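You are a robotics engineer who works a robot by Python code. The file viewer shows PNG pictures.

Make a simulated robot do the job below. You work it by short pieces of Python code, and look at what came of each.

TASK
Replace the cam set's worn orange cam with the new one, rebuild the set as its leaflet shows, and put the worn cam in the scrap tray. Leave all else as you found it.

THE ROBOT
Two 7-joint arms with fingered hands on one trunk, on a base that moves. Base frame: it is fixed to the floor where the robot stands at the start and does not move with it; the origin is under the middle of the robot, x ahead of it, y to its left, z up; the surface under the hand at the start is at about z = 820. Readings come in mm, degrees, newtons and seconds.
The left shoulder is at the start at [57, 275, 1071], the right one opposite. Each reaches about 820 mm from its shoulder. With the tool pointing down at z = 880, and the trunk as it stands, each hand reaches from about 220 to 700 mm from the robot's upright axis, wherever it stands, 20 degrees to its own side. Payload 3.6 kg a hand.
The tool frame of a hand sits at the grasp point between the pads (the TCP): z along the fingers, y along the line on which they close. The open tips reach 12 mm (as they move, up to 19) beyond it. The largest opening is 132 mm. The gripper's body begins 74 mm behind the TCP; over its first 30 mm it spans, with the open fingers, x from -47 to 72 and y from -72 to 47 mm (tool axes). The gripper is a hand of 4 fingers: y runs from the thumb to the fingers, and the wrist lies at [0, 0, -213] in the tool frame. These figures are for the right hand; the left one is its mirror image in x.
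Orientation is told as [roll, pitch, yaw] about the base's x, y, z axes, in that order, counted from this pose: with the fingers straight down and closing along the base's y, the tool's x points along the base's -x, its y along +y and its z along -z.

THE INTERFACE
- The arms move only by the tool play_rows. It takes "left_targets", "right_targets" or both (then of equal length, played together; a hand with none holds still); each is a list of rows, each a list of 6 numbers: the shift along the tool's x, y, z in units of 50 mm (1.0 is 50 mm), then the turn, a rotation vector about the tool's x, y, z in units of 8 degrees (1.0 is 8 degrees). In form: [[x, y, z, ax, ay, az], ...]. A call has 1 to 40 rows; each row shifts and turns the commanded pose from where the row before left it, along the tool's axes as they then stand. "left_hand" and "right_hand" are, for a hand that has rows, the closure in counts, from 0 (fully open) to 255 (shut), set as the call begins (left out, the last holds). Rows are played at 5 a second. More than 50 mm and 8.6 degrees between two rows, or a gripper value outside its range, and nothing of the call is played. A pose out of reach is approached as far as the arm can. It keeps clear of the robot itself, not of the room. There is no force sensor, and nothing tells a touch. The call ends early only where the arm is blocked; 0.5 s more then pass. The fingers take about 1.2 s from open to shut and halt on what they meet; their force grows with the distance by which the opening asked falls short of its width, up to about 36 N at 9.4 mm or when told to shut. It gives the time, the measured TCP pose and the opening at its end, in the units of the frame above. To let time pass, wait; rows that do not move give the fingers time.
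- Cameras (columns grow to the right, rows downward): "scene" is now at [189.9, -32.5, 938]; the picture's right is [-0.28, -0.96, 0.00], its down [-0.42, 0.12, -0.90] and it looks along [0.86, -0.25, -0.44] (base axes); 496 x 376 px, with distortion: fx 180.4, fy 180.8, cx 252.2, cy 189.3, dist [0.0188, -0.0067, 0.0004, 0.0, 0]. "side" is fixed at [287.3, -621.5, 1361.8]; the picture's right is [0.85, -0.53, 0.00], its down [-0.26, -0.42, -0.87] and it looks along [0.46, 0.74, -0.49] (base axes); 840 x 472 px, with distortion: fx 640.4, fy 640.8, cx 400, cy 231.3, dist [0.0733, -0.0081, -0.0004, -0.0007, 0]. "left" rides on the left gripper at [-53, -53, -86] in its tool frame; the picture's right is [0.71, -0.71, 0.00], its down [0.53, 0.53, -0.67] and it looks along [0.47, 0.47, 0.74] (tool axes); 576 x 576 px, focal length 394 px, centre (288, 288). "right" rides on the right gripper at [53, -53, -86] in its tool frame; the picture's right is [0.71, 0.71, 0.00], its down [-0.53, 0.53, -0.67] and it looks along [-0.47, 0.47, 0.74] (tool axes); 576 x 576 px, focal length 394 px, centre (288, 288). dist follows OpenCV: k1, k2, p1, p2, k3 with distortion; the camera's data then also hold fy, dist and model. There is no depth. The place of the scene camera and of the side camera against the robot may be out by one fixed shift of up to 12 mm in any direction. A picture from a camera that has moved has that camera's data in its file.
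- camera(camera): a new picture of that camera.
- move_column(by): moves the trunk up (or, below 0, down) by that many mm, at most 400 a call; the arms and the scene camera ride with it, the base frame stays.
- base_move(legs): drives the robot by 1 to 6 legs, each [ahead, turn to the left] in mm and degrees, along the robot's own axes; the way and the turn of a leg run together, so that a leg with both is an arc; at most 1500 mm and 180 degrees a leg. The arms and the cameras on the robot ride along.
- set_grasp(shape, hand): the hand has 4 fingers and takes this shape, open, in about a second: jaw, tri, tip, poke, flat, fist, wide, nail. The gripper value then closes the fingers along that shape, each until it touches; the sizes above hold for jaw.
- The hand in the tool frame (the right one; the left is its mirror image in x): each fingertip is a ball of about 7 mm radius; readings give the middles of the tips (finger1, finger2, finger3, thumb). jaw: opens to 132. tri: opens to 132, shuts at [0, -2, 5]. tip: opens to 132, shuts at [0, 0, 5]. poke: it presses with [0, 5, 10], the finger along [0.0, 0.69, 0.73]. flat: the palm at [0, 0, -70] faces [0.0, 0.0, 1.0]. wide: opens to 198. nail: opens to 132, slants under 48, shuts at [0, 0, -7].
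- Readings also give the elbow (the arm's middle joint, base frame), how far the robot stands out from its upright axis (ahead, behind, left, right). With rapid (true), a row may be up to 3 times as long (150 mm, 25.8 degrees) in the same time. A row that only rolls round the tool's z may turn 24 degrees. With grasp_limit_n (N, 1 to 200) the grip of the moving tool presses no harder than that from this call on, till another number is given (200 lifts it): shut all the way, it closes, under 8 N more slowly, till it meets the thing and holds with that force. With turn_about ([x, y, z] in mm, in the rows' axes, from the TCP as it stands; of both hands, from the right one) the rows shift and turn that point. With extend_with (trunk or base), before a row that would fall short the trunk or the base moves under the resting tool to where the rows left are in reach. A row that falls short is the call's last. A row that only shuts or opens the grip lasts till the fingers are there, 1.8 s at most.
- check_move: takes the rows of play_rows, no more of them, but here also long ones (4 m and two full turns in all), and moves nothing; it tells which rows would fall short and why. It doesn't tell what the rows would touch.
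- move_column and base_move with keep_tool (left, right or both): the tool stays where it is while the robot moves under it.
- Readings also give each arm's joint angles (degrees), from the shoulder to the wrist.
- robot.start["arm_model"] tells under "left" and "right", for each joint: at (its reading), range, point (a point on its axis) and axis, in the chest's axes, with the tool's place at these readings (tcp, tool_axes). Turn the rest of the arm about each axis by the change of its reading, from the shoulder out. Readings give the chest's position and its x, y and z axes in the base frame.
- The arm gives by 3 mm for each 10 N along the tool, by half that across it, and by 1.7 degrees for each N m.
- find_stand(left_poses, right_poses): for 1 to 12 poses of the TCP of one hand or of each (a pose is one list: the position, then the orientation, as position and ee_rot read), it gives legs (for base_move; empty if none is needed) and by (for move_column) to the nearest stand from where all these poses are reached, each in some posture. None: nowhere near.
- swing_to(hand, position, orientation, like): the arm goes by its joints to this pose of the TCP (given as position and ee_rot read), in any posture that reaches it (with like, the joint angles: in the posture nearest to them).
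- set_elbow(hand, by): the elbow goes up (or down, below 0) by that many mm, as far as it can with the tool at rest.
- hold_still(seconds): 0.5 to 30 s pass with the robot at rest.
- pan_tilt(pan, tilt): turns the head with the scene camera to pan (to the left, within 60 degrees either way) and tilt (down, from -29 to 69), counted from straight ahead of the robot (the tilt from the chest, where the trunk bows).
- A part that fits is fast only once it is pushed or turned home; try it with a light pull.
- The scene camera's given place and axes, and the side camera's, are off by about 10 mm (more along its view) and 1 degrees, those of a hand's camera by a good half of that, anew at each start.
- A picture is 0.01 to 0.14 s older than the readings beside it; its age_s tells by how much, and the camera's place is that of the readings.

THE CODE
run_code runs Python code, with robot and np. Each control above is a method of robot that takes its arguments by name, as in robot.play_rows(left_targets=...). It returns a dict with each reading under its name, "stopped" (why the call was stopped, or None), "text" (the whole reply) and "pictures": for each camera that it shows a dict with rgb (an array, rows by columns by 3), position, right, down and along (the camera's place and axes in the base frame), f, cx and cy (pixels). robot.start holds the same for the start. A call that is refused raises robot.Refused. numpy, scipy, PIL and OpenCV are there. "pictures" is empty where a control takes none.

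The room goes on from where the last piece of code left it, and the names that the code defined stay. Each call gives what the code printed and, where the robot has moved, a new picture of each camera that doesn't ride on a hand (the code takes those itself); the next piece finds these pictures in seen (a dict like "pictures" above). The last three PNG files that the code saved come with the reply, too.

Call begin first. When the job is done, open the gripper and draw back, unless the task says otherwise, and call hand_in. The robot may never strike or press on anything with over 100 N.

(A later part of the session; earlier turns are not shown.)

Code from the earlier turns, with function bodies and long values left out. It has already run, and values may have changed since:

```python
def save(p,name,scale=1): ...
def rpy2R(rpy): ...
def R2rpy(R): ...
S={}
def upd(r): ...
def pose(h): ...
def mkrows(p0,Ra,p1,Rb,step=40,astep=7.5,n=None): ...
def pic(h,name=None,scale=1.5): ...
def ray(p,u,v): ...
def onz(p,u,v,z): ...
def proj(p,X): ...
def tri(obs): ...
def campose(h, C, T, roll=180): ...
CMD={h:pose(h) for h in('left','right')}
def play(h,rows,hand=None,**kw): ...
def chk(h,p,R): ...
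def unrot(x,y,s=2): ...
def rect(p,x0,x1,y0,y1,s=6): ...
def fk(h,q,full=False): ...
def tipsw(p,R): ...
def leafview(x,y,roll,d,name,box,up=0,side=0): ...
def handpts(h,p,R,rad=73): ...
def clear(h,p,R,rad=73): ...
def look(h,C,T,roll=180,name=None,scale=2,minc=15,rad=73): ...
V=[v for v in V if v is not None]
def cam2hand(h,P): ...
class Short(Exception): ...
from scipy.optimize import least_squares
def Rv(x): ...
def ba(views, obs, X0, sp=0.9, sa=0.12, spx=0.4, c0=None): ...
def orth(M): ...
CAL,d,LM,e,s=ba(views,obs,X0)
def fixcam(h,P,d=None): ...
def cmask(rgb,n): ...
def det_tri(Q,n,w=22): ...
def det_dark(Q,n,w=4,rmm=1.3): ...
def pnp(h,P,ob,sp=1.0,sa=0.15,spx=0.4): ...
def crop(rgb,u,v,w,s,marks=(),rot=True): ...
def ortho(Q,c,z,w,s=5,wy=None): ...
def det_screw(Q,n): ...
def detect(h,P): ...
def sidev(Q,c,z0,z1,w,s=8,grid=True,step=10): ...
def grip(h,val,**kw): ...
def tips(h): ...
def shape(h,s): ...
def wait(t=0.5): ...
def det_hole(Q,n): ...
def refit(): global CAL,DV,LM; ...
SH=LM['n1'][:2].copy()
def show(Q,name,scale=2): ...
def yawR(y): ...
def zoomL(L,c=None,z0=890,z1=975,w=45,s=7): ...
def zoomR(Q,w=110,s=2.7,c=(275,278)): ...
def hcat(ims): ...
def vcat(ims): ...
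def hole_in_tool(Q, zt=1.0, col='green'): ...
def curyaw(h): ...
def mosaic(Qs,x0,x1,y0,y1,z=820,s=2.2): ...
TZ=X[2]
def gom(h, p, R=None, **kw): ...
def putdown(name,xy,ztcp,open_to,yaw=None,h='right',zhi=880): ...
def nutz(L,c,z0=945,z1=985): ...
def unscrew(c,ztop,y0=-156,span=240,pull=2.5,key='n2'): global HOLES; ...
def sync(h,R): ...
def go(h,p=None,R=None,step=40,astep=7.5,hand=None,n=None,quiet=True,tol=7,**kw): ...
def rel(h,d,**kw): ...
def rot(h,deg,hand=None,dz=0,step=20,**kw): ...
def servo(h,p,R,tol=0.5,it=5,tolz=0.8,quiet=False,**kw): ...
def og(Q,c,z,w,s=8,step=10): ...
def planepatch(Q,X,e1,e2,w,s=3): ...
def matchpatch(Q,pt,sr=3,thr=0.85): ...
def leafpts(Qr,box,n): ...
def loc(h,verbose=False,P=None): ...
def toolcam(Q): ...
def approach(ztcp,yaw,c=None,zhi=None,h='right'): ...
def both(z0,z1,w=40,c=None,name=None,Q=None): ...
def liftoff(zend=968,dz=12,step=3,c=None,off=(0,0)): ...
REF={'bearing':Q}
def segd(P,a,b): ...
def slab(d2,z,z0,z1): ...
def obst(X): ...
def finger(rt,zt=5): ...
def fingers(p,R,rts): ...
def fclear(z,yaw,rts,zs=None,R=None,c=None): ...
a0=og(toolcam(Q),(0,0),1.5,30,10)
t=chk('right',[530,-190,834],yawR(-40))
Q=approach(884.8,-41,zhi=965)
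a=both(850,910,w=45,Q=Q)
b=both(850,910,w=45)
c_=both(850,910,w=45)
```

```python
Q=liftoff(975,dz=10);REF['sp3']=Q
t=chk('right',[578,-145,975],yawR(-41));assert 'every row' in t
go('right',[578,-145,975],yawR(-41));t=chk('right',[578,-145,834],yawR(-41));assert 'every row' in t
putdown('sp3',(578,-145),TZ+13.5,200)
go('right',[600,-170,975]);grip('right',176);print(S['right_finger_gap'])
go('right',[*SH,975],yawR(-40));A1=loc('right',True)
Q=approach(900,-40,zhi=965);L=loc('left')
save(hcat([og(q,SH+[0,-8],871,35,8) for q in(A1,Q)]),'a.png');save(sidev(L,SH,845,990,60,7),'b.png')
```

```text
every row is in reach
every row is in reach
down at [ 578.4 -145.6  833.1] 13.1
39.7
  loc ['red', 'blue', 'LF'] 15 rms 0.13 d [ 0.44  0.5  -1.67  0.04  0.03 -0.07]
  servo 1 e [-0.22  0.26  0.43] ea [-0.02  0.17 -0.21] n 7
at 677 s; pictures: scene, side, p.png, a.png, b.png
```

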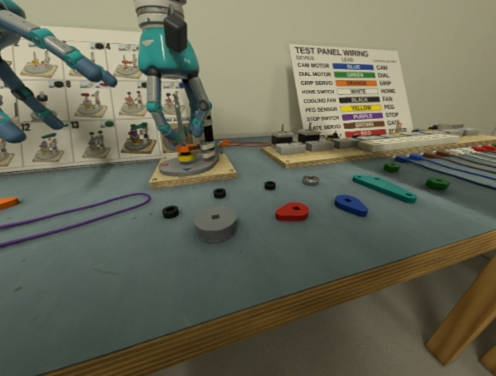

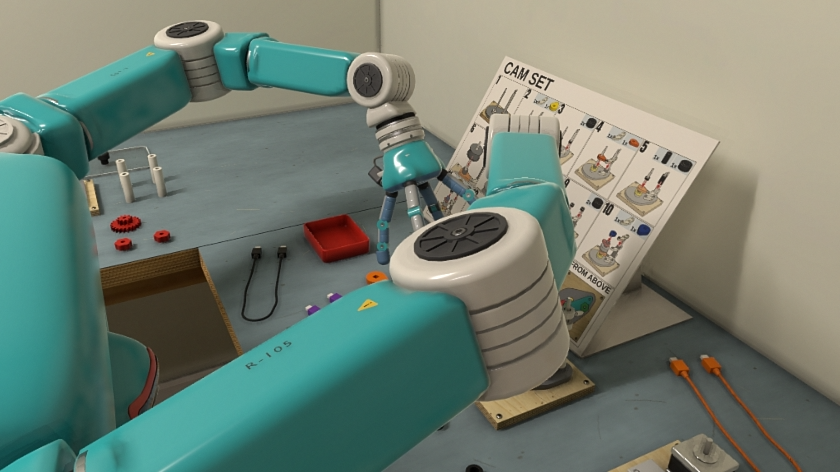

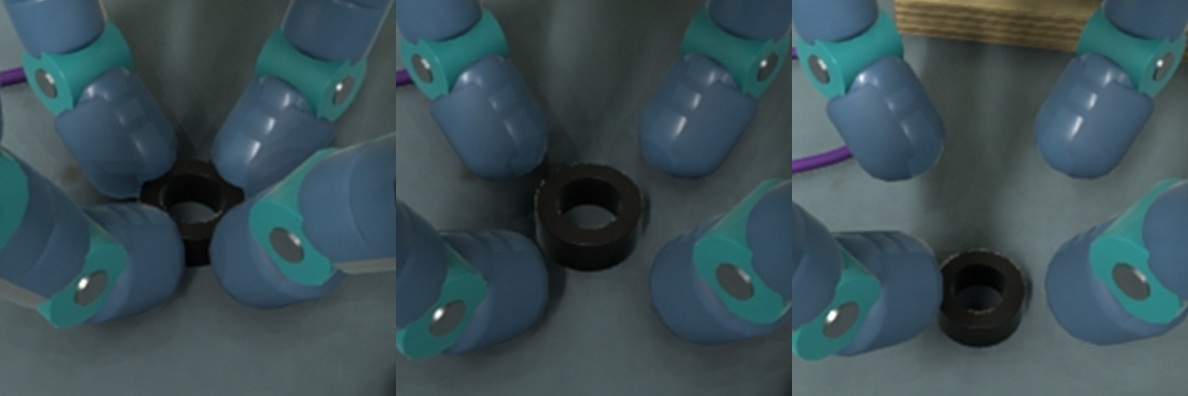

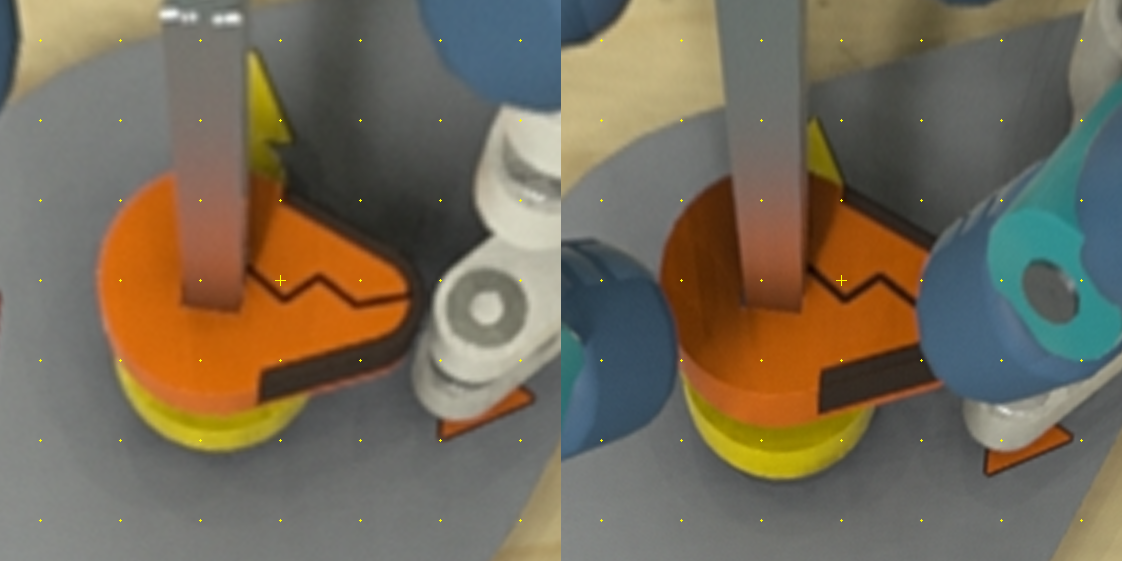

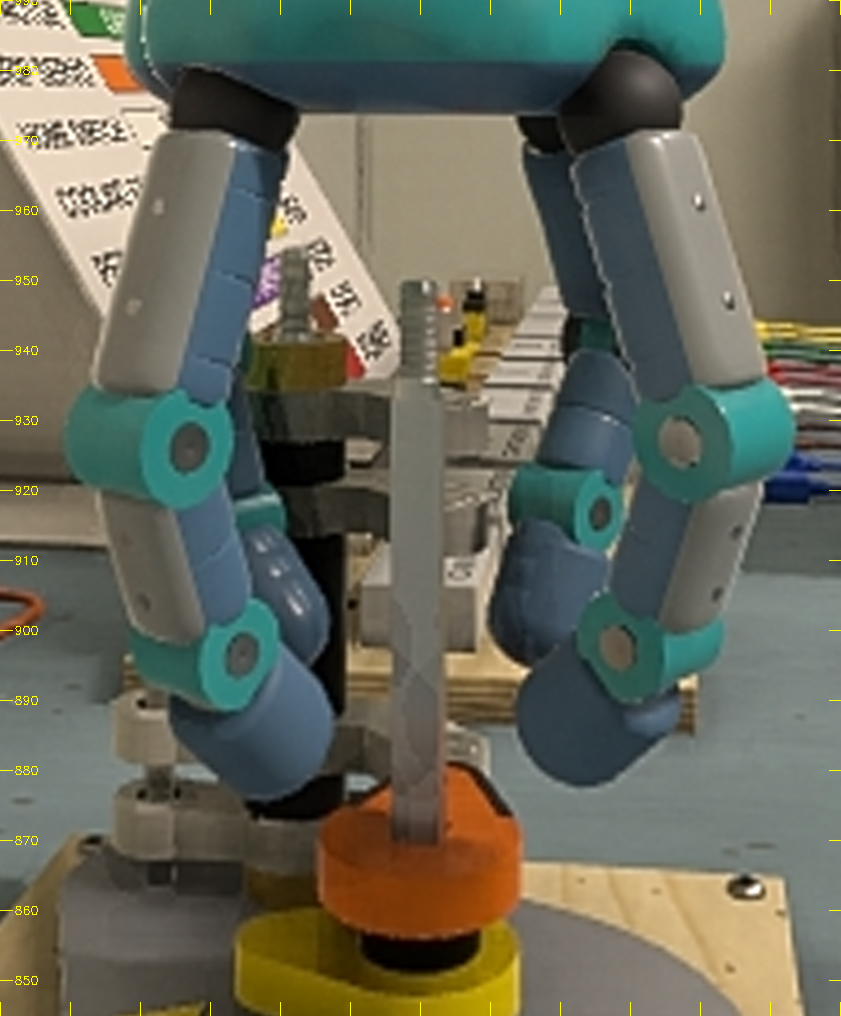

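```python
rel('right',[0,0,-14],step=4)
Q=servo('right',[*SH,885],yawR(-41))
for dz in(-3,-2,-2):
    rel('right',[0,0,dz],step=1.5);Q=loc('right');print(Q['hp'],Q['n'],pose('right')[0])
L=loc('left');save(sidev(L,SH,845,970,60,7),'b.png');a=both(845,905,w=45,Q=Q);save(a,'a.png')
```

```text
servo 5 e [ 1.04  0.24 -0.6 ] ea [-0.03 -0.01  0.05] n 5
[ 715.35 -178.89  882.83] 5 [ 715.8 -179.4  882.5]
[ 715.85 -178.62  881.55] 4 [ 717.1 -179.3  881.8]
[ 716.15 -179.91  879.3 ] 5 [ 716.9 -180.8  879. ]
hand [ 716.15 -179.91  879.3 ] 5 gap 39.7 [[27.6, -0.4, 6.1], [0.2, 26.6, 6.1], [-27.5, 0.7, 5.7], [0.8, -27.5, 5.5]]
at 684 s; pictures: scene, side, b.png, a.png
```

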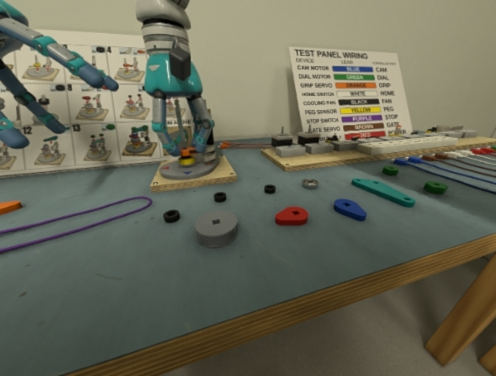

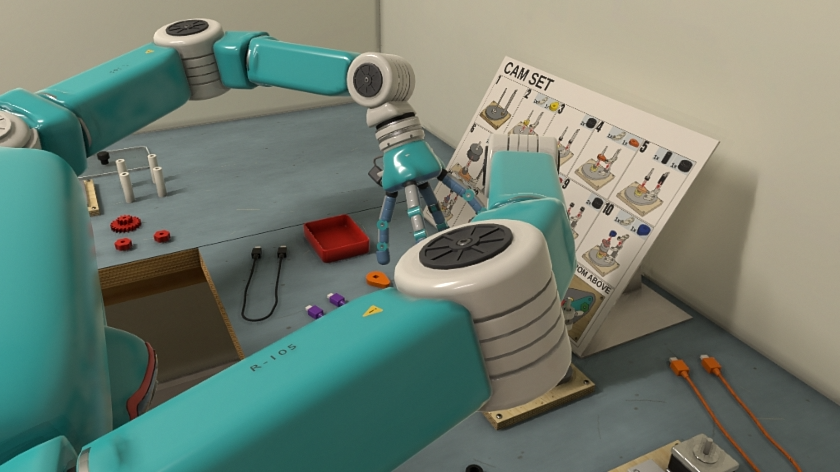

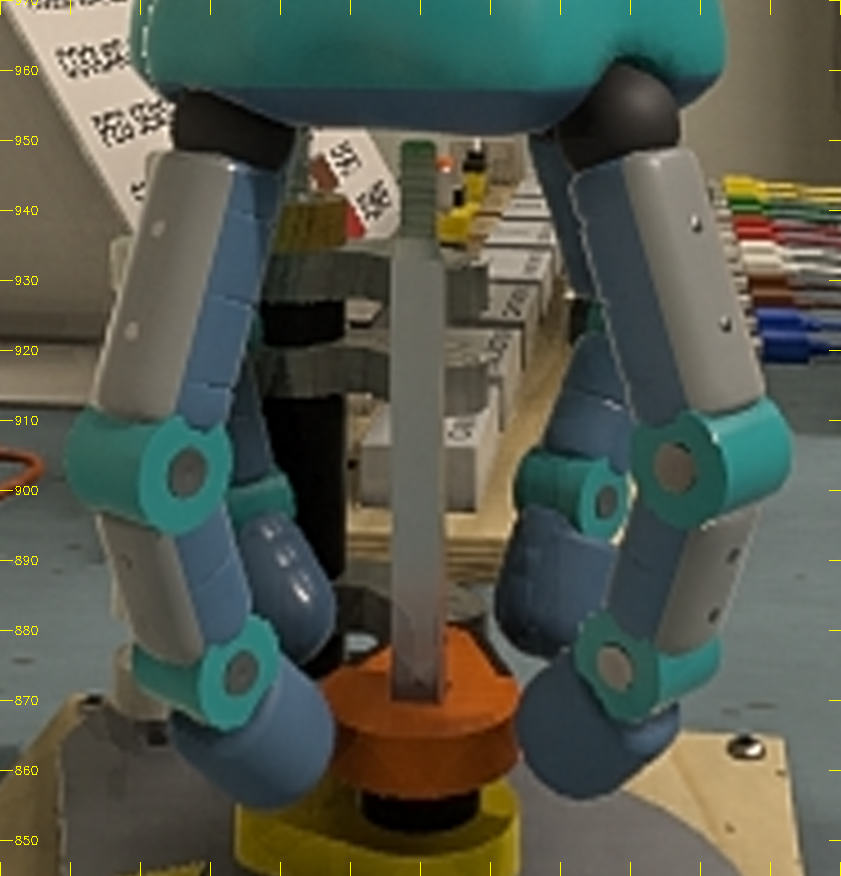

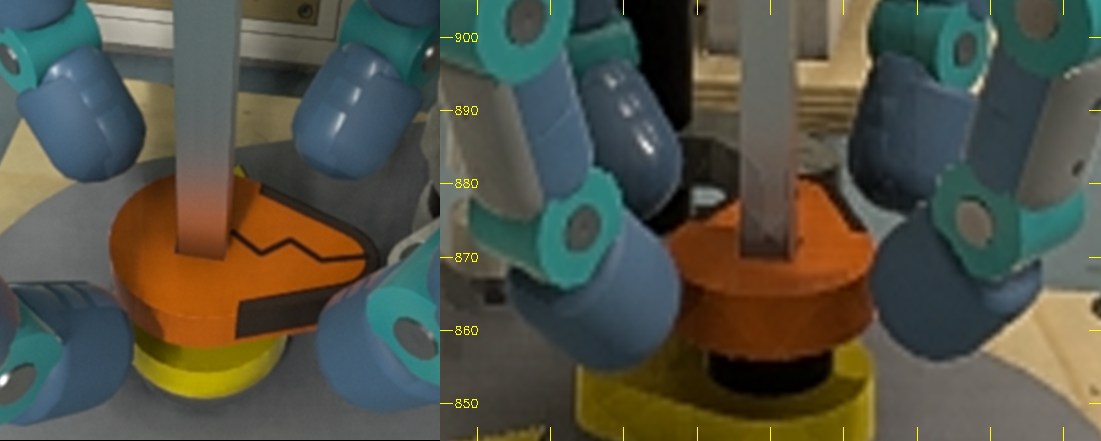

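```python
rel('right',[0.2,1.4,0]);Q=loc('right');print(Q['hp'])
for i in range(3):
    e=np.r_[SH,876.7]-Q['hp']
    if abs(e[2])<0.4 and np.linalg.norm(e[:2])<0.7: break
    rel('right',e*0.8,step=1.2);Q=loc('right');print(Q['hp'],Q['n'],pose('right')[0])
a=both(845,905,w=45,Q=Q)
grip('right',255,grasp_limit_n=5);b=both(845,905,w=45)
rel('right',[0,0,6],step=1.5);c_=both(845,905,w=45)
save(vcat([a,b,c_]),'a.png')
```

```text
[ 716.46 -178.66  879.28]
[ 717.38 -178.16  877.69] 4 [ 718.  -179.   877.9]
[ 716.11 -178.26  877.1 ] 4 [ 716.9 -179.   877.4]
[ 716.19 -178.49  877.02] 4 [ 717.  -179.1  877.4]
hand [ 716.19 -178.49  877.02] 4 gap 39.7 [[27.6, -0.4, 6.1], [0.2, 26.6, 6.1], [-27.5, 0.7, 5.7], [0.8, -27.5, 5.5]]
hand [ 716.16 -178.1   877.23] 4 gap 27.6 [[19.8, -0.1, 4.6], [-0.4, 20.1, 5.9], [-19.6, 0.2, 5.7], [0.2, -23.6, 4.9]]
hand [ 716.24 -177.65  882.73] 3 gap 29.2 [[19.0, 0.1, 5.5], [0.0, 19.3, 5.0], [-19.0, -0.1, 4.9], [-0.2, -22.4, 4.9]]
at 688 s; pictures: scene, side, a.png
```

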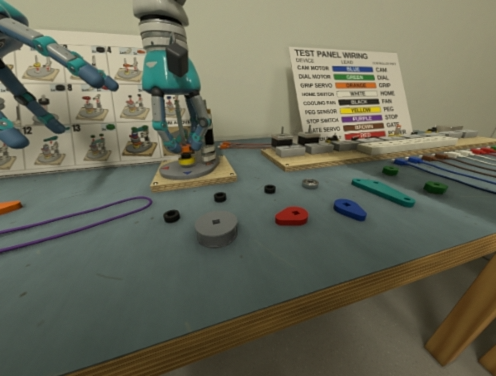

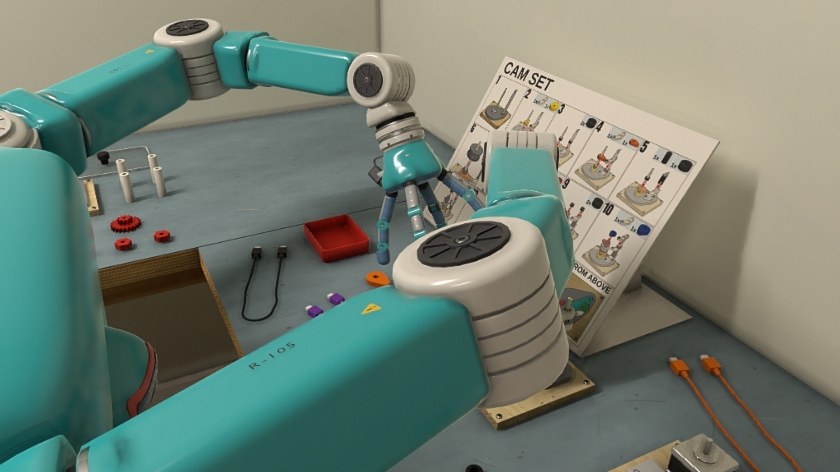

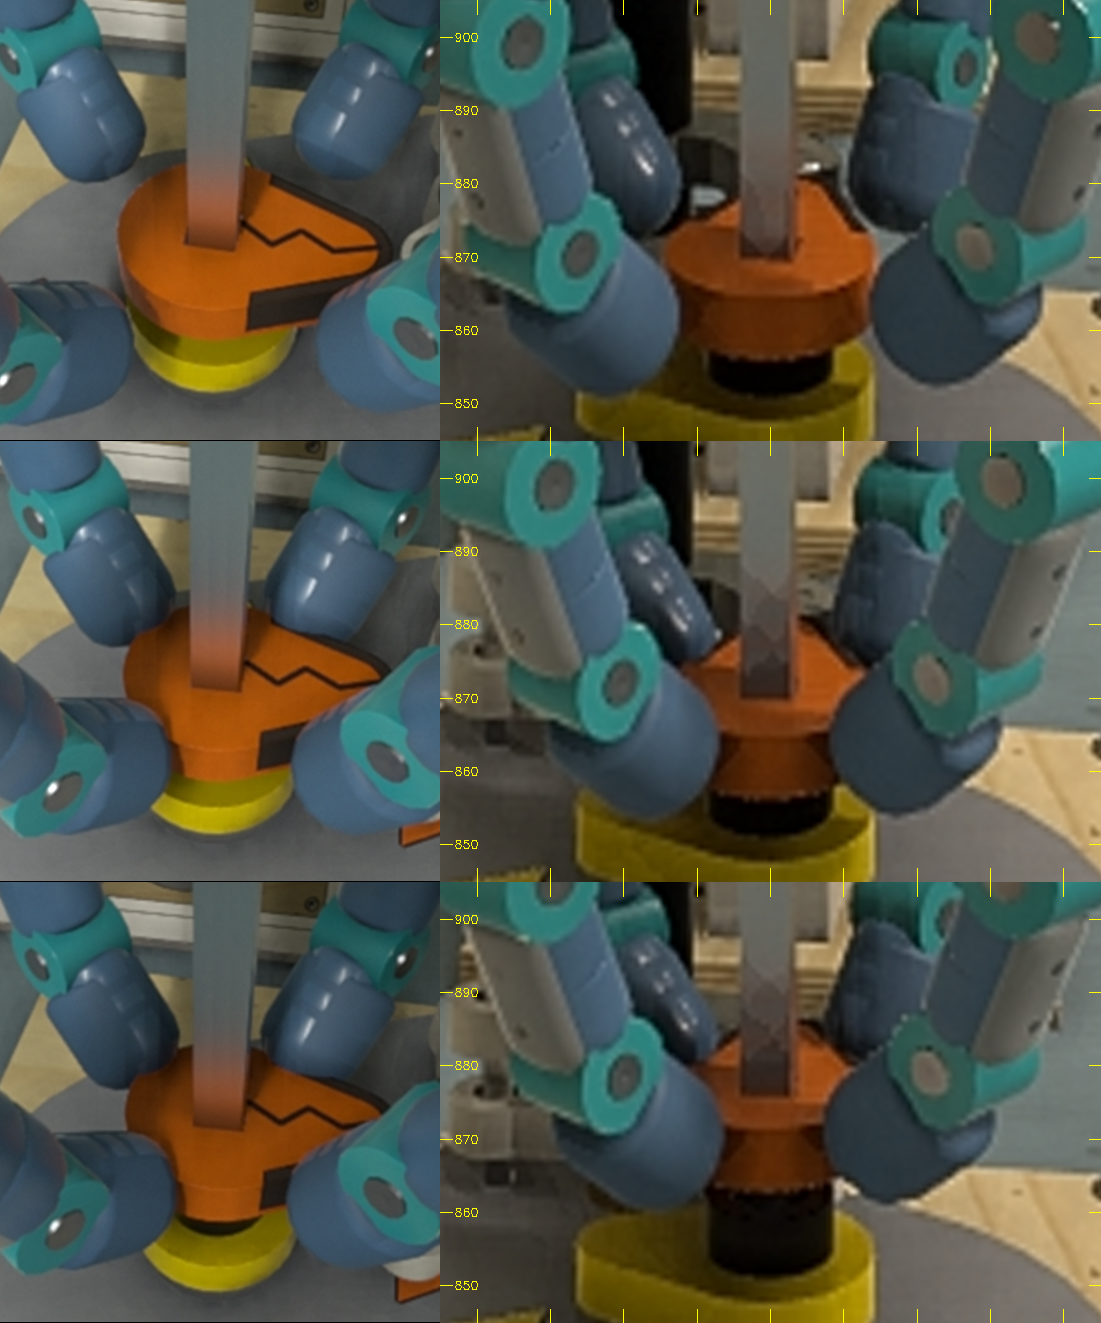

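```python
Q=liftoff(904,dz=8,step=2,off=(0,0.3));ims=[both(875,940,w=45)]
Q=liftoff(914,dz=4,step=1.4,off=(0,0.3));ims.append(both(875,940,w=45))
save(vcat(ims),'a.png')
```

```text
hand [ 717.1  -177.3   904.72] 7 gap 18.2 [[11.3, -0.7, 3.2], [0.1, 8.4, 2.6], [-10.4, -0.1, 3.1], [-0.2, -13.2, 2.7]]
hand [ 716.43 -177.72  914.64] 8 gap 18.4 [[10.4, 0.4, 2.9], [-0.4, 10.2, 4.0], [-10.4, -0.1, 3.1], [-0.2, -13.2, 2.7]]
at 700 s; pictures: scene, side, a.png
```

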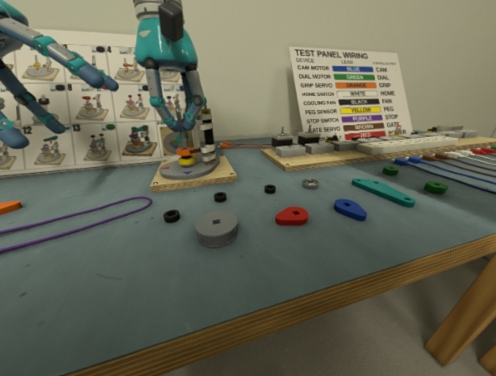

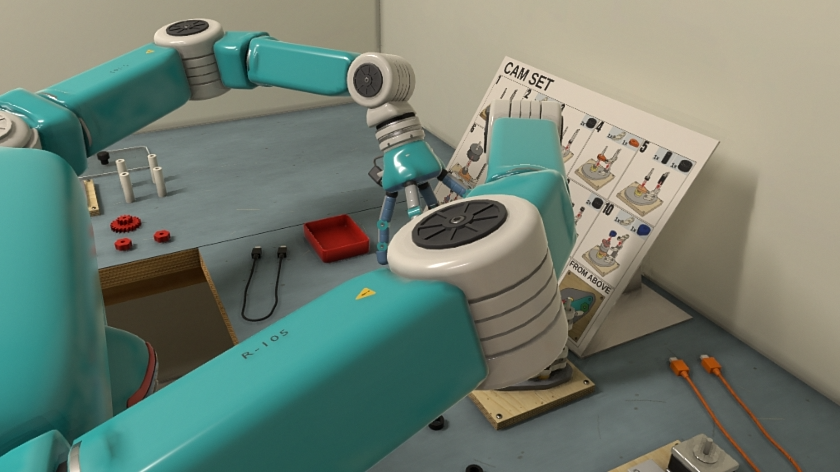

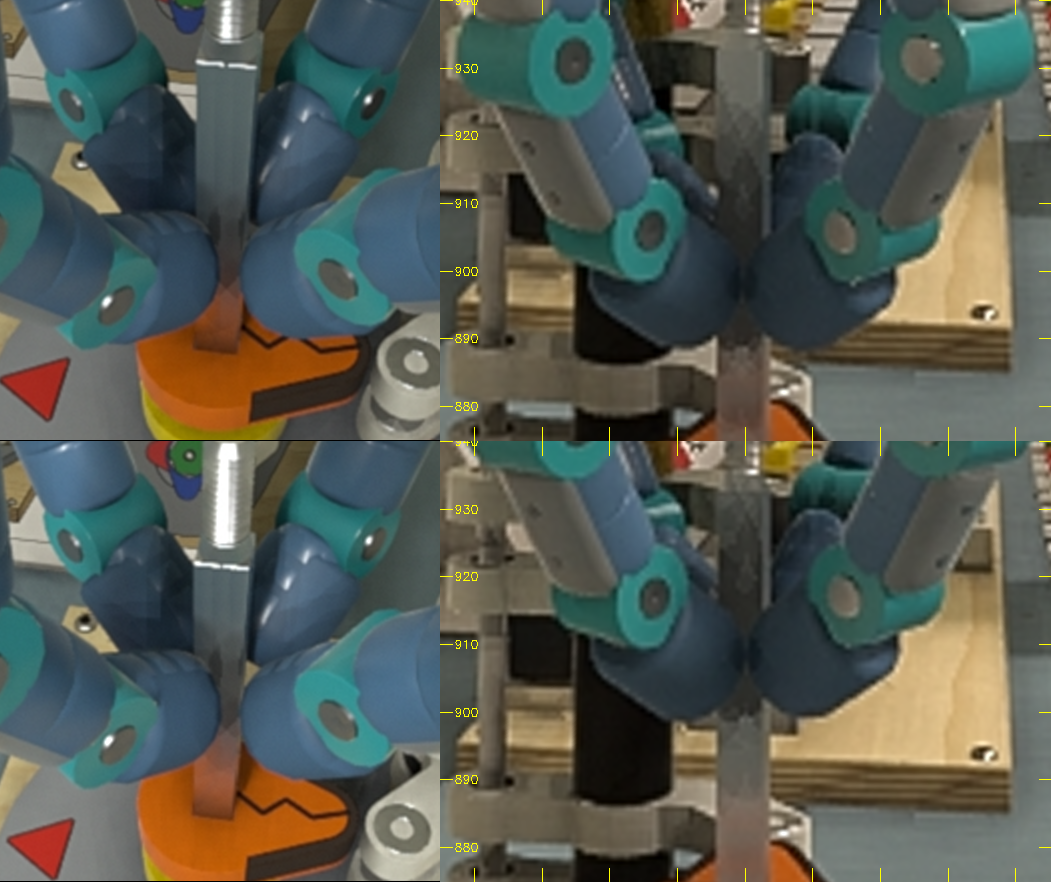

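```python
grip('right',185);rel('right',[0,0,60],step=12)
def tiltR(yaw,th):
    R=yawR(yaw);x=R[:,0]   # wrist leans towards the tool's +x
    return Rv(np.cross([0,0,1.],x)*np.radians(th))@R
for yaw in(-96,-103,-110):
  for th in(12,15,18):
    R=tiltR(yaw,th);out=[]
    for rts in([(92,-6),24.5,(92,-6),24.5],[(75,4),19.5,(75,4),19.5]):
        c=SH-R[:2,2]*5;z=868-R[2,2]*5
        out.append(round(fclear(z,0,rts,R=R,c=c),1))
    F=fingers(np.r_[c,z],R,[(75,4),19.5,(75,4),19.5]);stud=R.T@(np.r_[SH,950]-np.r_[c,z])
    d=min(np.linalg.norm(F[0]-[*SH,zz],axis=1).min() for zz in range(880,951,2))-8-2.8
    print(yaw,th,out,'stud in tool',stud,'stud-finger',round(d,1),'low',F[0][-1],'wrist',np.r_[c,z]-213*R[:,2])
```

```text
-96 12 [np.float64(-1.9), np.float64(-6.2)] stud in tool [-17.05  -0.   -75.21] stud-finger 39.2 low [ 724.06 -105.1   853.38] wrist [ 721.1  -133.19 1081.24]
-96 15 [np.float64(-2.2), np.float64(-6.9)] stud in tool [-21.22  -0.   -74.21] stud-finger 43.1 low [ 723.96 -105.96  849.55] wrist [ 722.26 -122.16 1078.57]
-96 18 [np.float64(-2.0), np.float64(-6.9)] stud in tool [-25.34  -0.   -72.99] stud-finger 46.9 low [ 723.85 -107.02  845.77] wrist [ 723.41 -111.27 1075.33]
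-103 12 [np.float64(0.7), np.float64(-3.5)] stud in tool [-17.05   0.   -75.21] stud-finger 39.2 low [ 732.91 -106.59  853.38] wrist [ 726.56 -134.11 1081.24]
-103 15 [np.float64(0.8), np.float64(-3.8)] stud in tool [-21.22  -0.   -74.21] stud-finger 43.1 low [ 732.72 -107.43  849.55] wrist [ 729.06 -123.29 1078.57]
-103 18 [np.float64(0.5), np.float64(-4.6)] stud in tool [-25.34  -0.   -72.99] stud-finger 46.9 low [ 732.48 -108.47  845.77] wrist [ 731.52 -112.63 1075.33]
-110 12 [np.float64(3.0), np.float64(-0.8)] stud in tool [-17.05  -0.   -75.21] stud-finger 39.2 low [ 741.53 -109.14  853.38] wrist [ 731.87 -135.68 1081.24]
-110 15 [np.float64(2.6), np.float64(-1.7)] stud in tool [-21.22  -0.   -74.21] stud-finger 43.1 low [ 741.23 -109.95  849.55] wrist [ 735.66 -125.25 1078.57]
-110 18 [np.float64(1.8), np.float64(-2.4)] stud in tool [-25.34   0.   -72.99] stud-finger 46.9 low [ 740.87 -110.95  845.77] wrist [ 739.41 -114.97 1075.33]
at 704 s; pictures: scene, side
```

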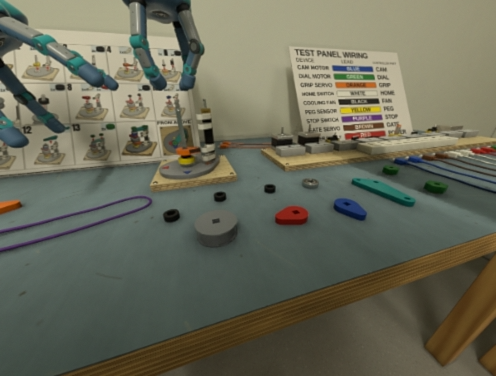

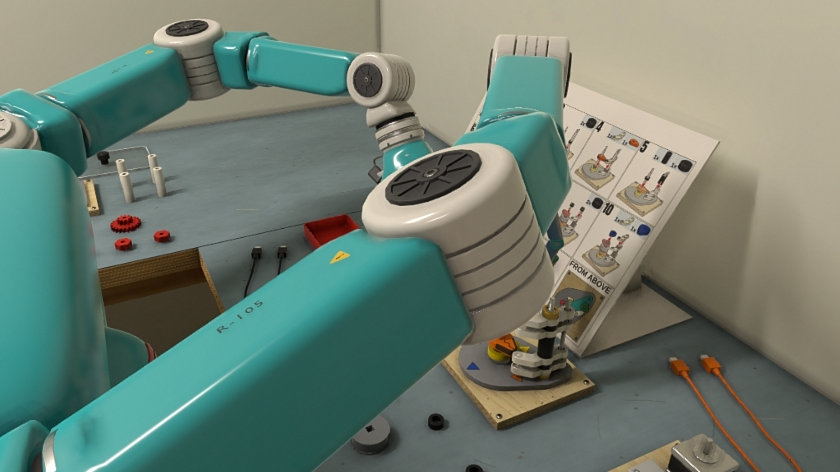

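```python
def evalpose(yaw,th,zt=868.3):
    R=tiltR(yaw,th);c=SH-R[:2,2]*5;z=zt-R[2,2]*5;out=[]
    for rts in([(92,-6),24.5,(92,-6),24.5],[(84,-1),19.5,(84,-1),19.5],[(75,4),19.5,(75,4),19.5]):
        out.append(float(round(fclear(z,0,rts,R=R,c=c),1)))
    F=fingers(np.r_[c,z],R,[(75,4),19.5,(75,4),19.5]);stud=R.T@(np.r_[SH,950]-np.r_[c,z])
    d=min(np.linalg.norm(f-[*SH,zz],axis=1).min() for zz in range(880,951,2) for f in(F[0],F[2]))-8-2.8
    return out,float(round(74+stud[2]-2*abs(np.sin(np.radians(th))),1)),float(round(d,1))
for yaw in(-96,-106,-112,-118,-124,-130):
    print(yaw,[(th,*evalpose(yaw,th)) for th in(-16,-12,0,12,16)])
```

```text
-96 [(-16, [4.7, 2.7, 0.4], -0.1, 1.5), (-12, [3.0, 2.7, 1.6], -1.3, 6.0), (0, [-0.6, -1.1, -3.2], -2.7, 22.4), (12, [-1.7, -2.5, -6.0], -1.3, 6.0), (16, [-1.7, -3.1, -6.6], -0.1, 1.5)]
-106 [(-16, [4.6, 2.7, 0.4], -0.1, 1.5), (-12, [9.0, 8.5, 5.5], -1.3, 6.0), (0, [4.3, 3.7, 1.5], -2.7, 22.4), (12, [2.1, 1.2, -2.1], -1.3, 6.0), (16, [1.9, 0.9, -2.7], -0.1, 1.5)]
-112 [(-16, [0.6, 0.8, 0.4], -0.1, 1.5), (-12, [5.5, 5.6, 5.5], -1.3, 6.0), (0, [6.7, 6.1, 3.9], -2.7, 22.4), (12, [3.9, 3.1, 0.2], -1.3, 6.0), (16, [3.5, 2.6, -0.7], -0.1, 1.5)]
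-118 [(-16, [-2.8, -2.4, -2.4], -0.1, 1.5), (-12, [1.9, 2.2, 2.2], -1.3, 6.0), (0, [9.1, 8.7, 6.7], -2.7, 22.4), (12, [6.2, 5.5, 2.9], -1.3, 6.0), (16, [5.3, 2.7, 0.4], -0.1, 1.5)]
-124 [(-16, [-5.3, -4.3, -4.3], -0.1, 1.5), (-12, [-1.4, -0.7, -0.7], -1.3, 6.0), (0, [8.9, 10.4, 9.8], -2.7, 22.4), (12, [9.0, 8.4, 5.5], -1.3, 6.0), (16, [5.3, 2.7, 0.4], -0.1, 1.5)]
-130 [(-16, [-7.7, -6.0, -6.0], -0.1, 1.5), (-12, [-4.4, -3.2, -3.2], -1.3, 6.0), (0, [4.5, 6.1, 6.1], -2.7, 22.4), (12, [11.5, 8.5, 5.5], -1.3, 6.0), (16, [5.3, 2.7, 0.4], -0.1, 1.5)]
at 704 s; pictures: none, as the robot has not moved
```

```python
print(evalpose(-122,14,869))
WL3=campose('left',[495,0,985],[716,-178,915]);print(clear('left',*WL3))
mid=campose('left',[600,85,995],[716,-178,920])
go('left',*mid,quiet=False);t=chk('left',*WL3)
if 'every row' in t: go('left',*WL3,quiet=False)
RT=tiltR(-122,14);cT=SH-RT[:2,2]*5
print(R2rpy(RT),cT)
rows=mkrows(*CMD['right'],[*cT,985],RT)+mkrows([*cT,985],RT,[*cT,873],RT)
print(robot.check_move(right_targets=rows)['text'])
```

```text
([8.3, 6.3, 3.6], -0.1, 4.1)
(92, 225, 104)
left at [645.  -16.8 964.3] [ 25.   23.3 163.8] err [ 0.63 -1.2  -0.29] [-0.05 -0.35 -0.14] gap 131.6
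every row is in reach
left at [582.3 -70.5 958.4] [  25.4   23.5 -168.3] err [ 1.36 -1.28  2.34] [ 0.28 -0.01  0.25] gap 131.6
[   0.  -14. -122.] [ 717.01 -177.24]
right hand would fall short: row 7, 8, 9, 10, 11 (row 7: the arm would meet the robot's body; short by 0.0 mm and 4.0 degrees; no clear posture reaches the last pose from here; it does with the base 100.0 mm ahead and 0.0 to the left; it does with the tool turned by [13.0, -8.0, 0.0] degrees about the base axes; with extend_with the robot looks for a place from which the rows are in reach)
right fingertips at the last pose, as now bent (base frame): [[730.0, -158.0, 863.0], [739.0, -191.0, 869.0], [705.0, -199.0, 875.0], [697.0, -165.0, 869.0]]
at 707 s; pictures: scene, side
```

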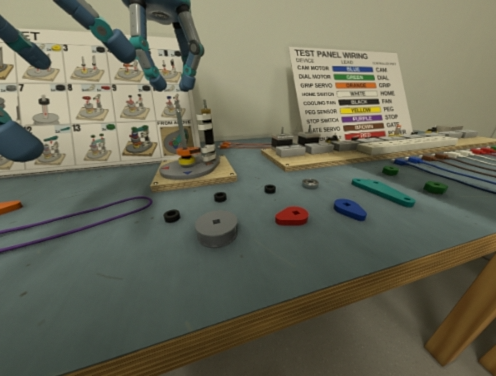

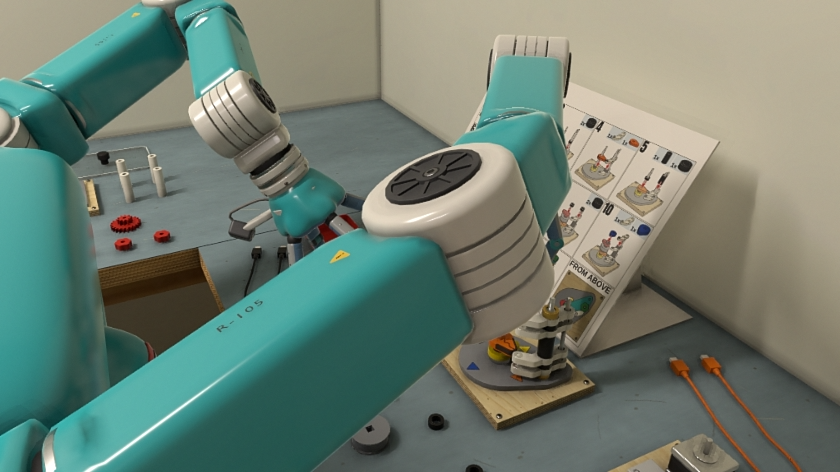

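```python
WR=campose('right',[530,-375,1000],[716,-178,905]);print(WR[0],R2rpy(WR[1]),clear('right',*WR))
rel('right',[0,0,15]);go('right',[600,-320,985],yawR(0));chk('right',*WR);go('right',*WR,quiet=False);grip('right',0)
go('left',[600,-70,1000],yawR(-170))
rows=mkrows(*CMD['left'],[*cT,985],RT)+mkrows([*cT,985],RT,[*cT,873],RT)
print(robot.check_move(left_targets=rows)['text'].split('\n')[0])
r=go('left',[700,-165,990],yawR(-170),quiet=False);print([l for l in r['text'].split('\n') if 'allow' in l],S['left_joint angles'])
```

```text
[ 603.52 -297.13  960.68] [ 21.22 -19.89  -2.12] (100, 254, 75)
every row is in reach
right at [ 603.8 -298.3  956.5] [ 21.3 -19.8  -2.3] err [ 0.28 -1.17 -4.18] [ 0.08  0.09 -0.15] gap 35.2
every row is in reach
left at [ 703.6 -165.2  993.4] [   0.     0.1 -170.1] err [ 3.6 -0.2  3.4] [ 0.02 -0.1  -0.1 ] gap 131.6
["left joints allow a turn about the tool's z of: [150.0, -200.0]"] [112.7, 22.2, -81.7, 56.0, 110.0, -94.0, -15.3]
at 716 s; pictures: scene, side
```

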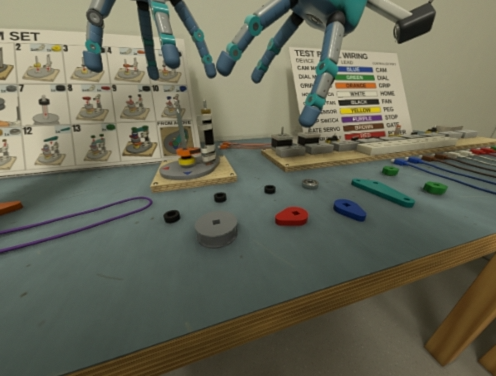

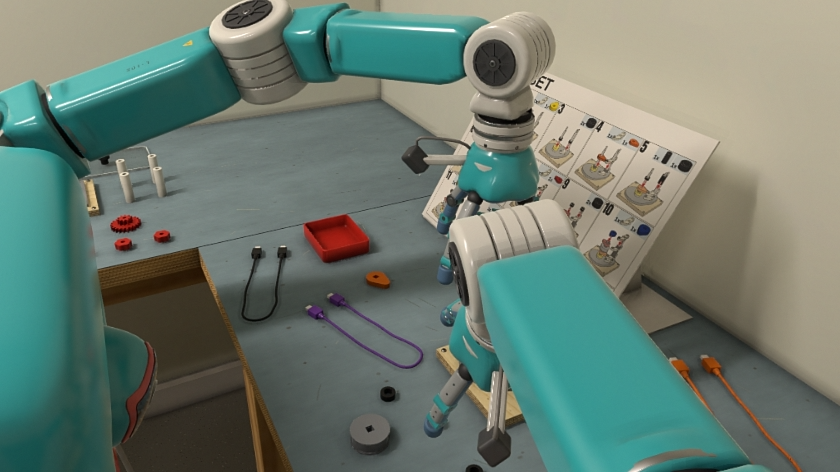

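```python
rel('right',[-20,-28,8])
VL2=[]
rot('left',-120)
for i in range(10):
    Q=loc('left');VL2.append(Q);print(S['left_ee_rot'][2],Q['n'],Q['hp']-pose('left')[0])
    if i<9: rot('left',26)
# refit the left mount with the landmarks held fixed
LV=[(Q['raw'],Q['ob']) for Q in VL2 if Q['n']>=2]+[(P,loc('left',P=P)['ob']) for P in V]
def fitmount(h,LV):
    k=0 if h=='left' else 1;c0=CAL[k].copy()
    def res(x):
        CAL[k]=x[:7];out=[]
        for i,(P,ob) in enumerate(LV):
            d=x[7+6*i:13+6*i];X=np.array([LM[o[0]] if isinstance(o[0],str) else o[0] for o in ob]);uv=np.array([o[1:3] for o in ob])
            out+=[((proj(fixcam(h,P,d),X)-uv)/0.2).ravel(),d[:3]/0.6,d[3:]/0.05]
        return np.concatenate(out)
    s=least_squares(res,np.r_[c0,np.zeros(6*len(LV))],loss='soft_l1',f_scale=2);CAL[k]=s.x[:7]
    print(c0,'->',CAL[k],np.sqrt(np.diag(np.linalg.inv(s.jac.T@s.jac)))[:7]);print(s.x[7:].reshape(-1,6))
fitmount('left',LV)
```

```text
70.1 5 [-0.8  -0.6   0.01]
96.2 5 [-0.44 -0.66 -0.03]
122.2 5 [-0.87 -1.74  0.6 ]
148.2 6 [-0.04 -0.61  0.42]
174.4 9 [-1.18  0.73  0.49]
-159.7 17 [-0.05  0.05  0.29]
-133.7 17 [-1.45  0.51  0.79]
-107.8 17 [-0.5   0.21 -0.19]
-81.8 16 [-0.65  0.05  0.32]
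-55.5 12 [-0.55  0.08 -0.13]
[ 2.98  2.32 -6.42  0.13 -0.3   0.29 -0.45] -> [ 3.06  2.53 -6.42  0.14 -0.36  0.31 -0.57] [0.2  0.21 0.32 0.03 0.03 0.02 0.44]
[[-0.72  0.66  0.79  0.    0.03 -0.01]
 [ 0.79  0.31  0.03  0.   -0.    0.02]
 [-0.9  -0.24  0.53 -0.01  0.02  0.02]
 [-0.7   0.29 -0.21 -0.    0.02  0.01]
 [ 0.68 -0.74 -0.36 -0.02  0.    0.02]
 [-0.78  0.86  0.09 -0.04  0.02 -0.01]
 [-0.4  -0.59 -0.15  0.    0.   -0.04]
 [ 0.11  0.24 -1.01  0.01  0.02 -0.07]
 [-0.15  1.72  0.3   0.    0.02  0.  ]
 [ 0.    0.56  0.38  0.02  0.03 -0.36]
 [-0.22  1.34  1.1   0.01  0.02  0.03]
 [-0.07  0.2   0.11 -0.01 -0.    0.04]
 [ 0.46  0.51 -0.71 -0.01  0.02  0.01]
 [-0.28  0.36 -0.25  0.04  0.01  0.01]
 [-0.6  -0.43 -0.09 -0.01  0.01  0.07]
 [ 0.42 -0.06 -0.25  0.    0.   -0.  ]
 [ 0.32  1.23 -0.19  0.02 -0.02  0.  ]]
at 726 s; pictures: scene, side
```

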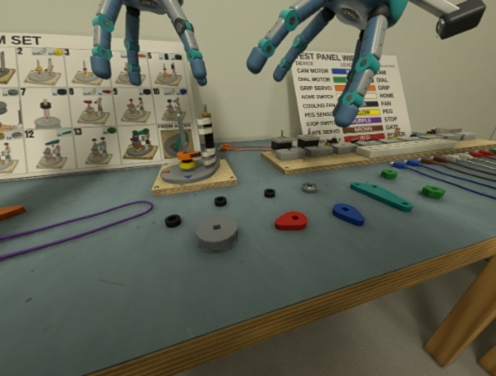

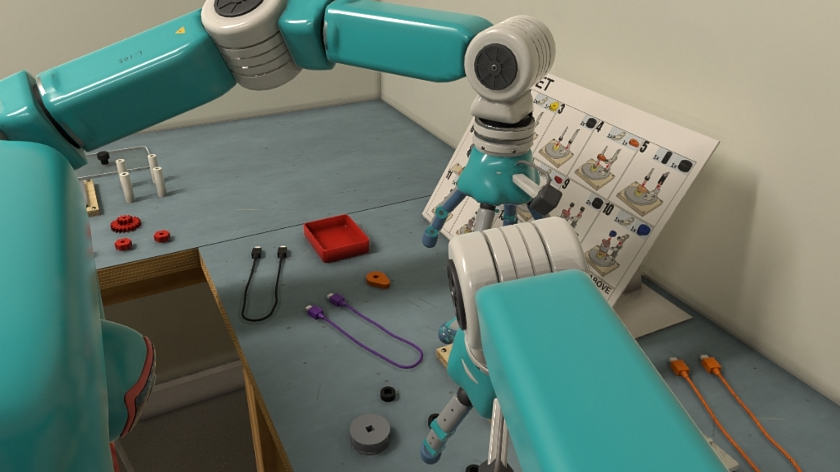

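```python
rot('left',-66.5)
go('left',[*cT,990],yawR(-122))
shape('left','tip');grip('left',183);print(S['left_finger_gap'],S['left_fingertips'])
go('left',[*cT,990],RT)
def bothL(z0,z1,w=45,Q=None,c=None):
    Q=loc('left') if Q is None else Q;L=loc('right');s=min(440/(z1-z0),9)
    print('hand',Q['hp'],R2rpy(Q['hR']),Q['n'],L['n'],'gap',S['left_finger_gap'],S['left_fingertips'])
    return hcat([zoomR(Q,110,2,c=(280,280)),sidev(L,SH if c is None else c,z0,z1,w,s)])
Q=servo('left',[*cT,975],RT,tol=0.7)
for z in(950,925,905,889):
    rel('left',[0,0,z-Q['hp'][2]],step=6);Q=servo('left',[*cT,z],RT,tol=0.8,tolz=1.5,it=2)
L=loc('right');show(Q,'a.png',1.6);save(sidev(L,SH,835,985,80,6),'b.png')
```

```text
36.1 [[-92.9, -0.1, -5.4], [-0.3, 17.4, 1.8], [94.0, -0.8, -8.5], [0.6, -22.4, 2.5]]
  servo 1 e [ 0.1   0.31 -0.14] ea [-0.16  0.22 -0.25] n 16
  servo 0 e [-0.72 -0.12  0.06] ea [-0.17  0.22 -0.19] n 15
  servo 2 e [-0.82  0.58  0.4 ] ea [-0.22  0.29 -0.26] n 13
  servo 1 e [-0.13 -0.17  0.47] ea [-0.29  0.23 -0.26] n 8
  servo 1 e [ 0.45  0.05 -0.2 ] ea [-0.22  0.23 -0.25] n 5
at 740 s; pictures: scene, side, a.png, b.png
```

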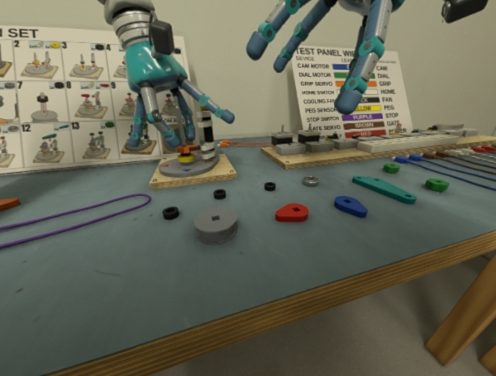

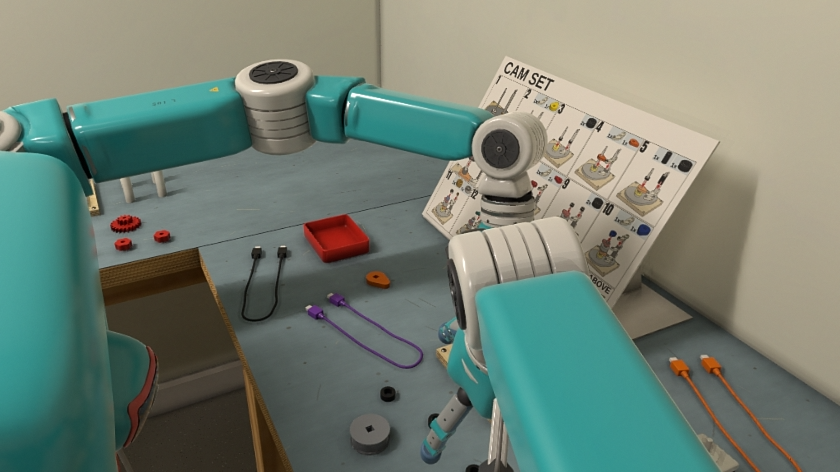

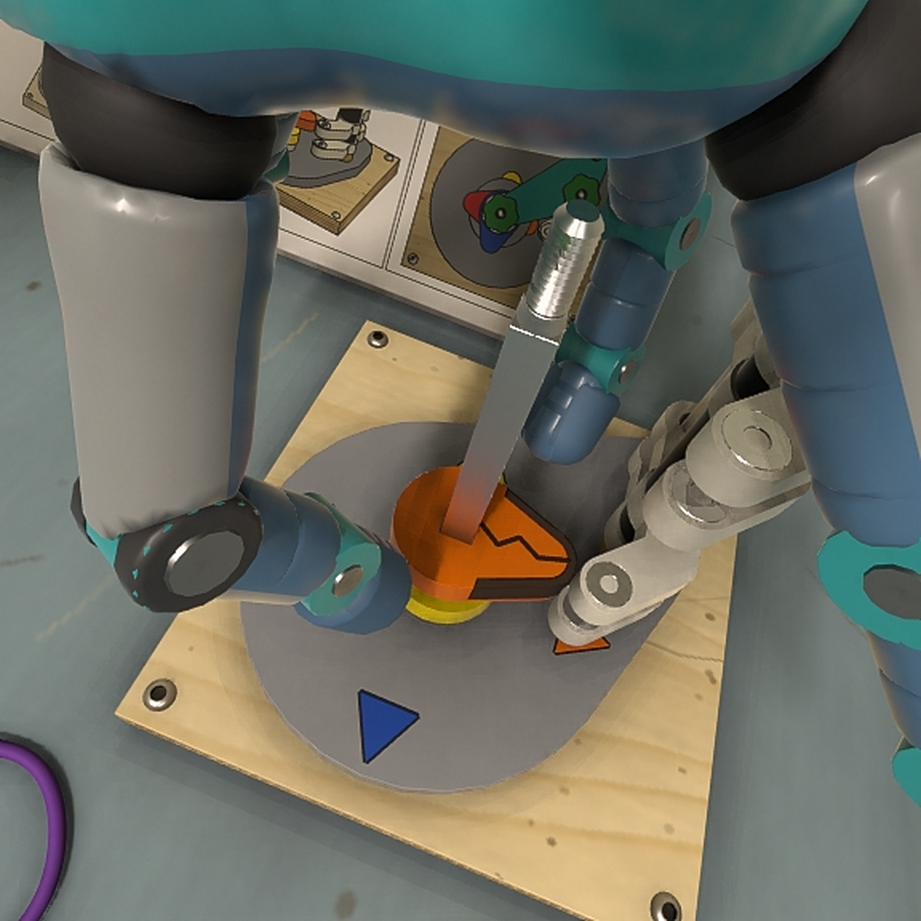

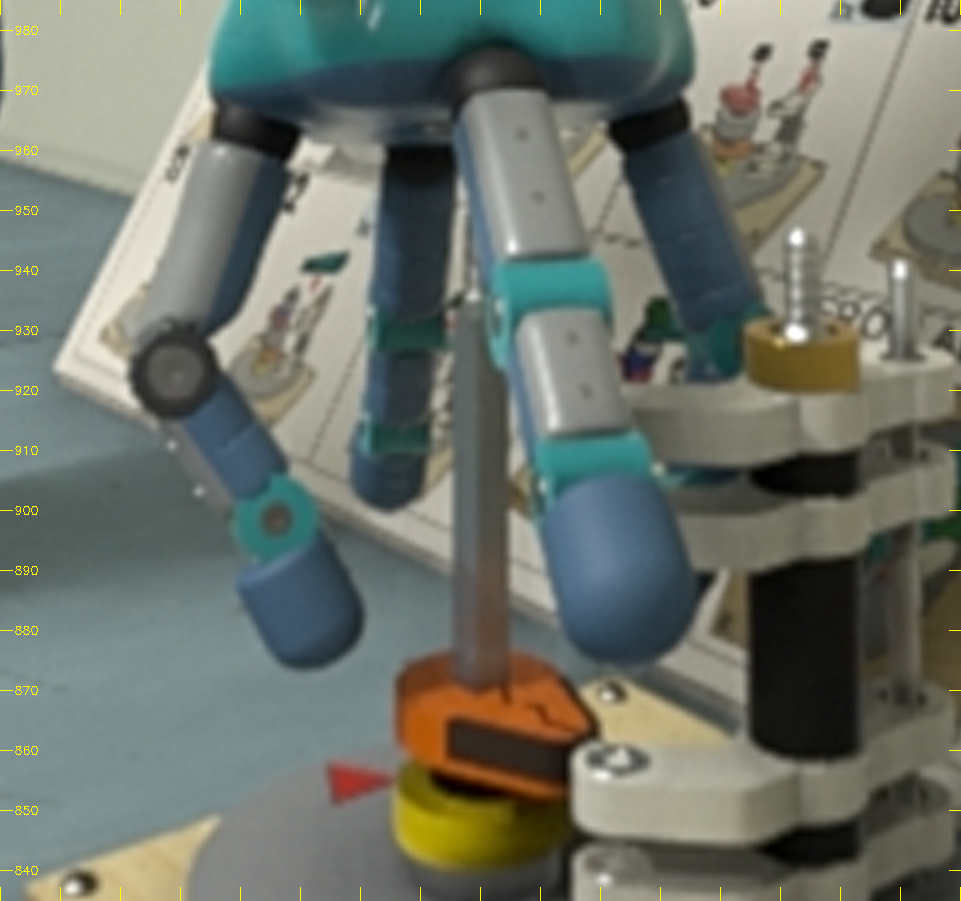

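```python
print(S['left_finger_gap'],S['left_fingertips'])
rel('left',[0,0,-10],step=3);Q=servo('left',[*cT,879],RT,tol=0.6,it=2)
for i in range(4):
    e=np.r_[cT,874.1]-Q['hp']
    if abs(e[2])<0.4 and np.linalg.norm(e[:2])<0.7: break
    rel('left',e*0.8,step=1.5);Q=loc('left');print(Q['hp'],Q['n'],pose('left')[0])
a=bothL(845,965,60,Q=Q)
grip('left',255,grasp_limit_n=7);b=bothL(845,965,60)
rel('left',[0,0,6],step=1.5);c_=bothL(845,965,60)
save(vcat([a,b,c_]),'a.png')
```

```text
37.2 [[-91.5, -0.1, -4.8], [0.4, 25.1, 4.3], [94.0, -0.8, -8.5], [1.0, -25.3, 5.6]]
  servo 2 e [0.68 0.57 0.78] ea [-0.17  0.27 -0.22] n 4
[ 717.09 -176.83  876.51] 4 [ 718.8 -176.3  875.7]
[ 717.45 -176.28  874.43] 4 [ 719.9 -176.8  874.2]
[ 716.6  -177.95  873.67] 4 [ 717.4 -177.   874. ]
[ 716.64 -177.95  873.8 ] 4 [ 717.5 -177.   874.1]
hand [ 716.64 -177.95  873.8 ] [   0.06  -13.66 -121.75] 4 14 gap 37.2 [[-91.5, -0.1, -4.8], [0.4, 25.1, 4.3], [94.0, -0.8, -8.5], [1.0, -25.3, 5.6]]
hand [ 717.6  -178.17  874.53] [   0.05  -13.67 -121.8 ] 4 14 gap 25.3 [[-92.7, 0.0, -7.1], [-0.2, 18.2, 5.0], [92.4, 1.1, -5.0], [-0.3, -19.6, 4.8]]
hand [ 716.81 -178.54  880.66] [   0.07  -13.71 -121.7 ] 5 15 gap 25.0 [[-80.4, 0.4, 1.3], [-0.2, 18.2, 5.0], [83.6, -1.3, 0.7], [-0.3, -19.6, 4.8]]
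at 746 s; pictures: scene, side, a.png
```

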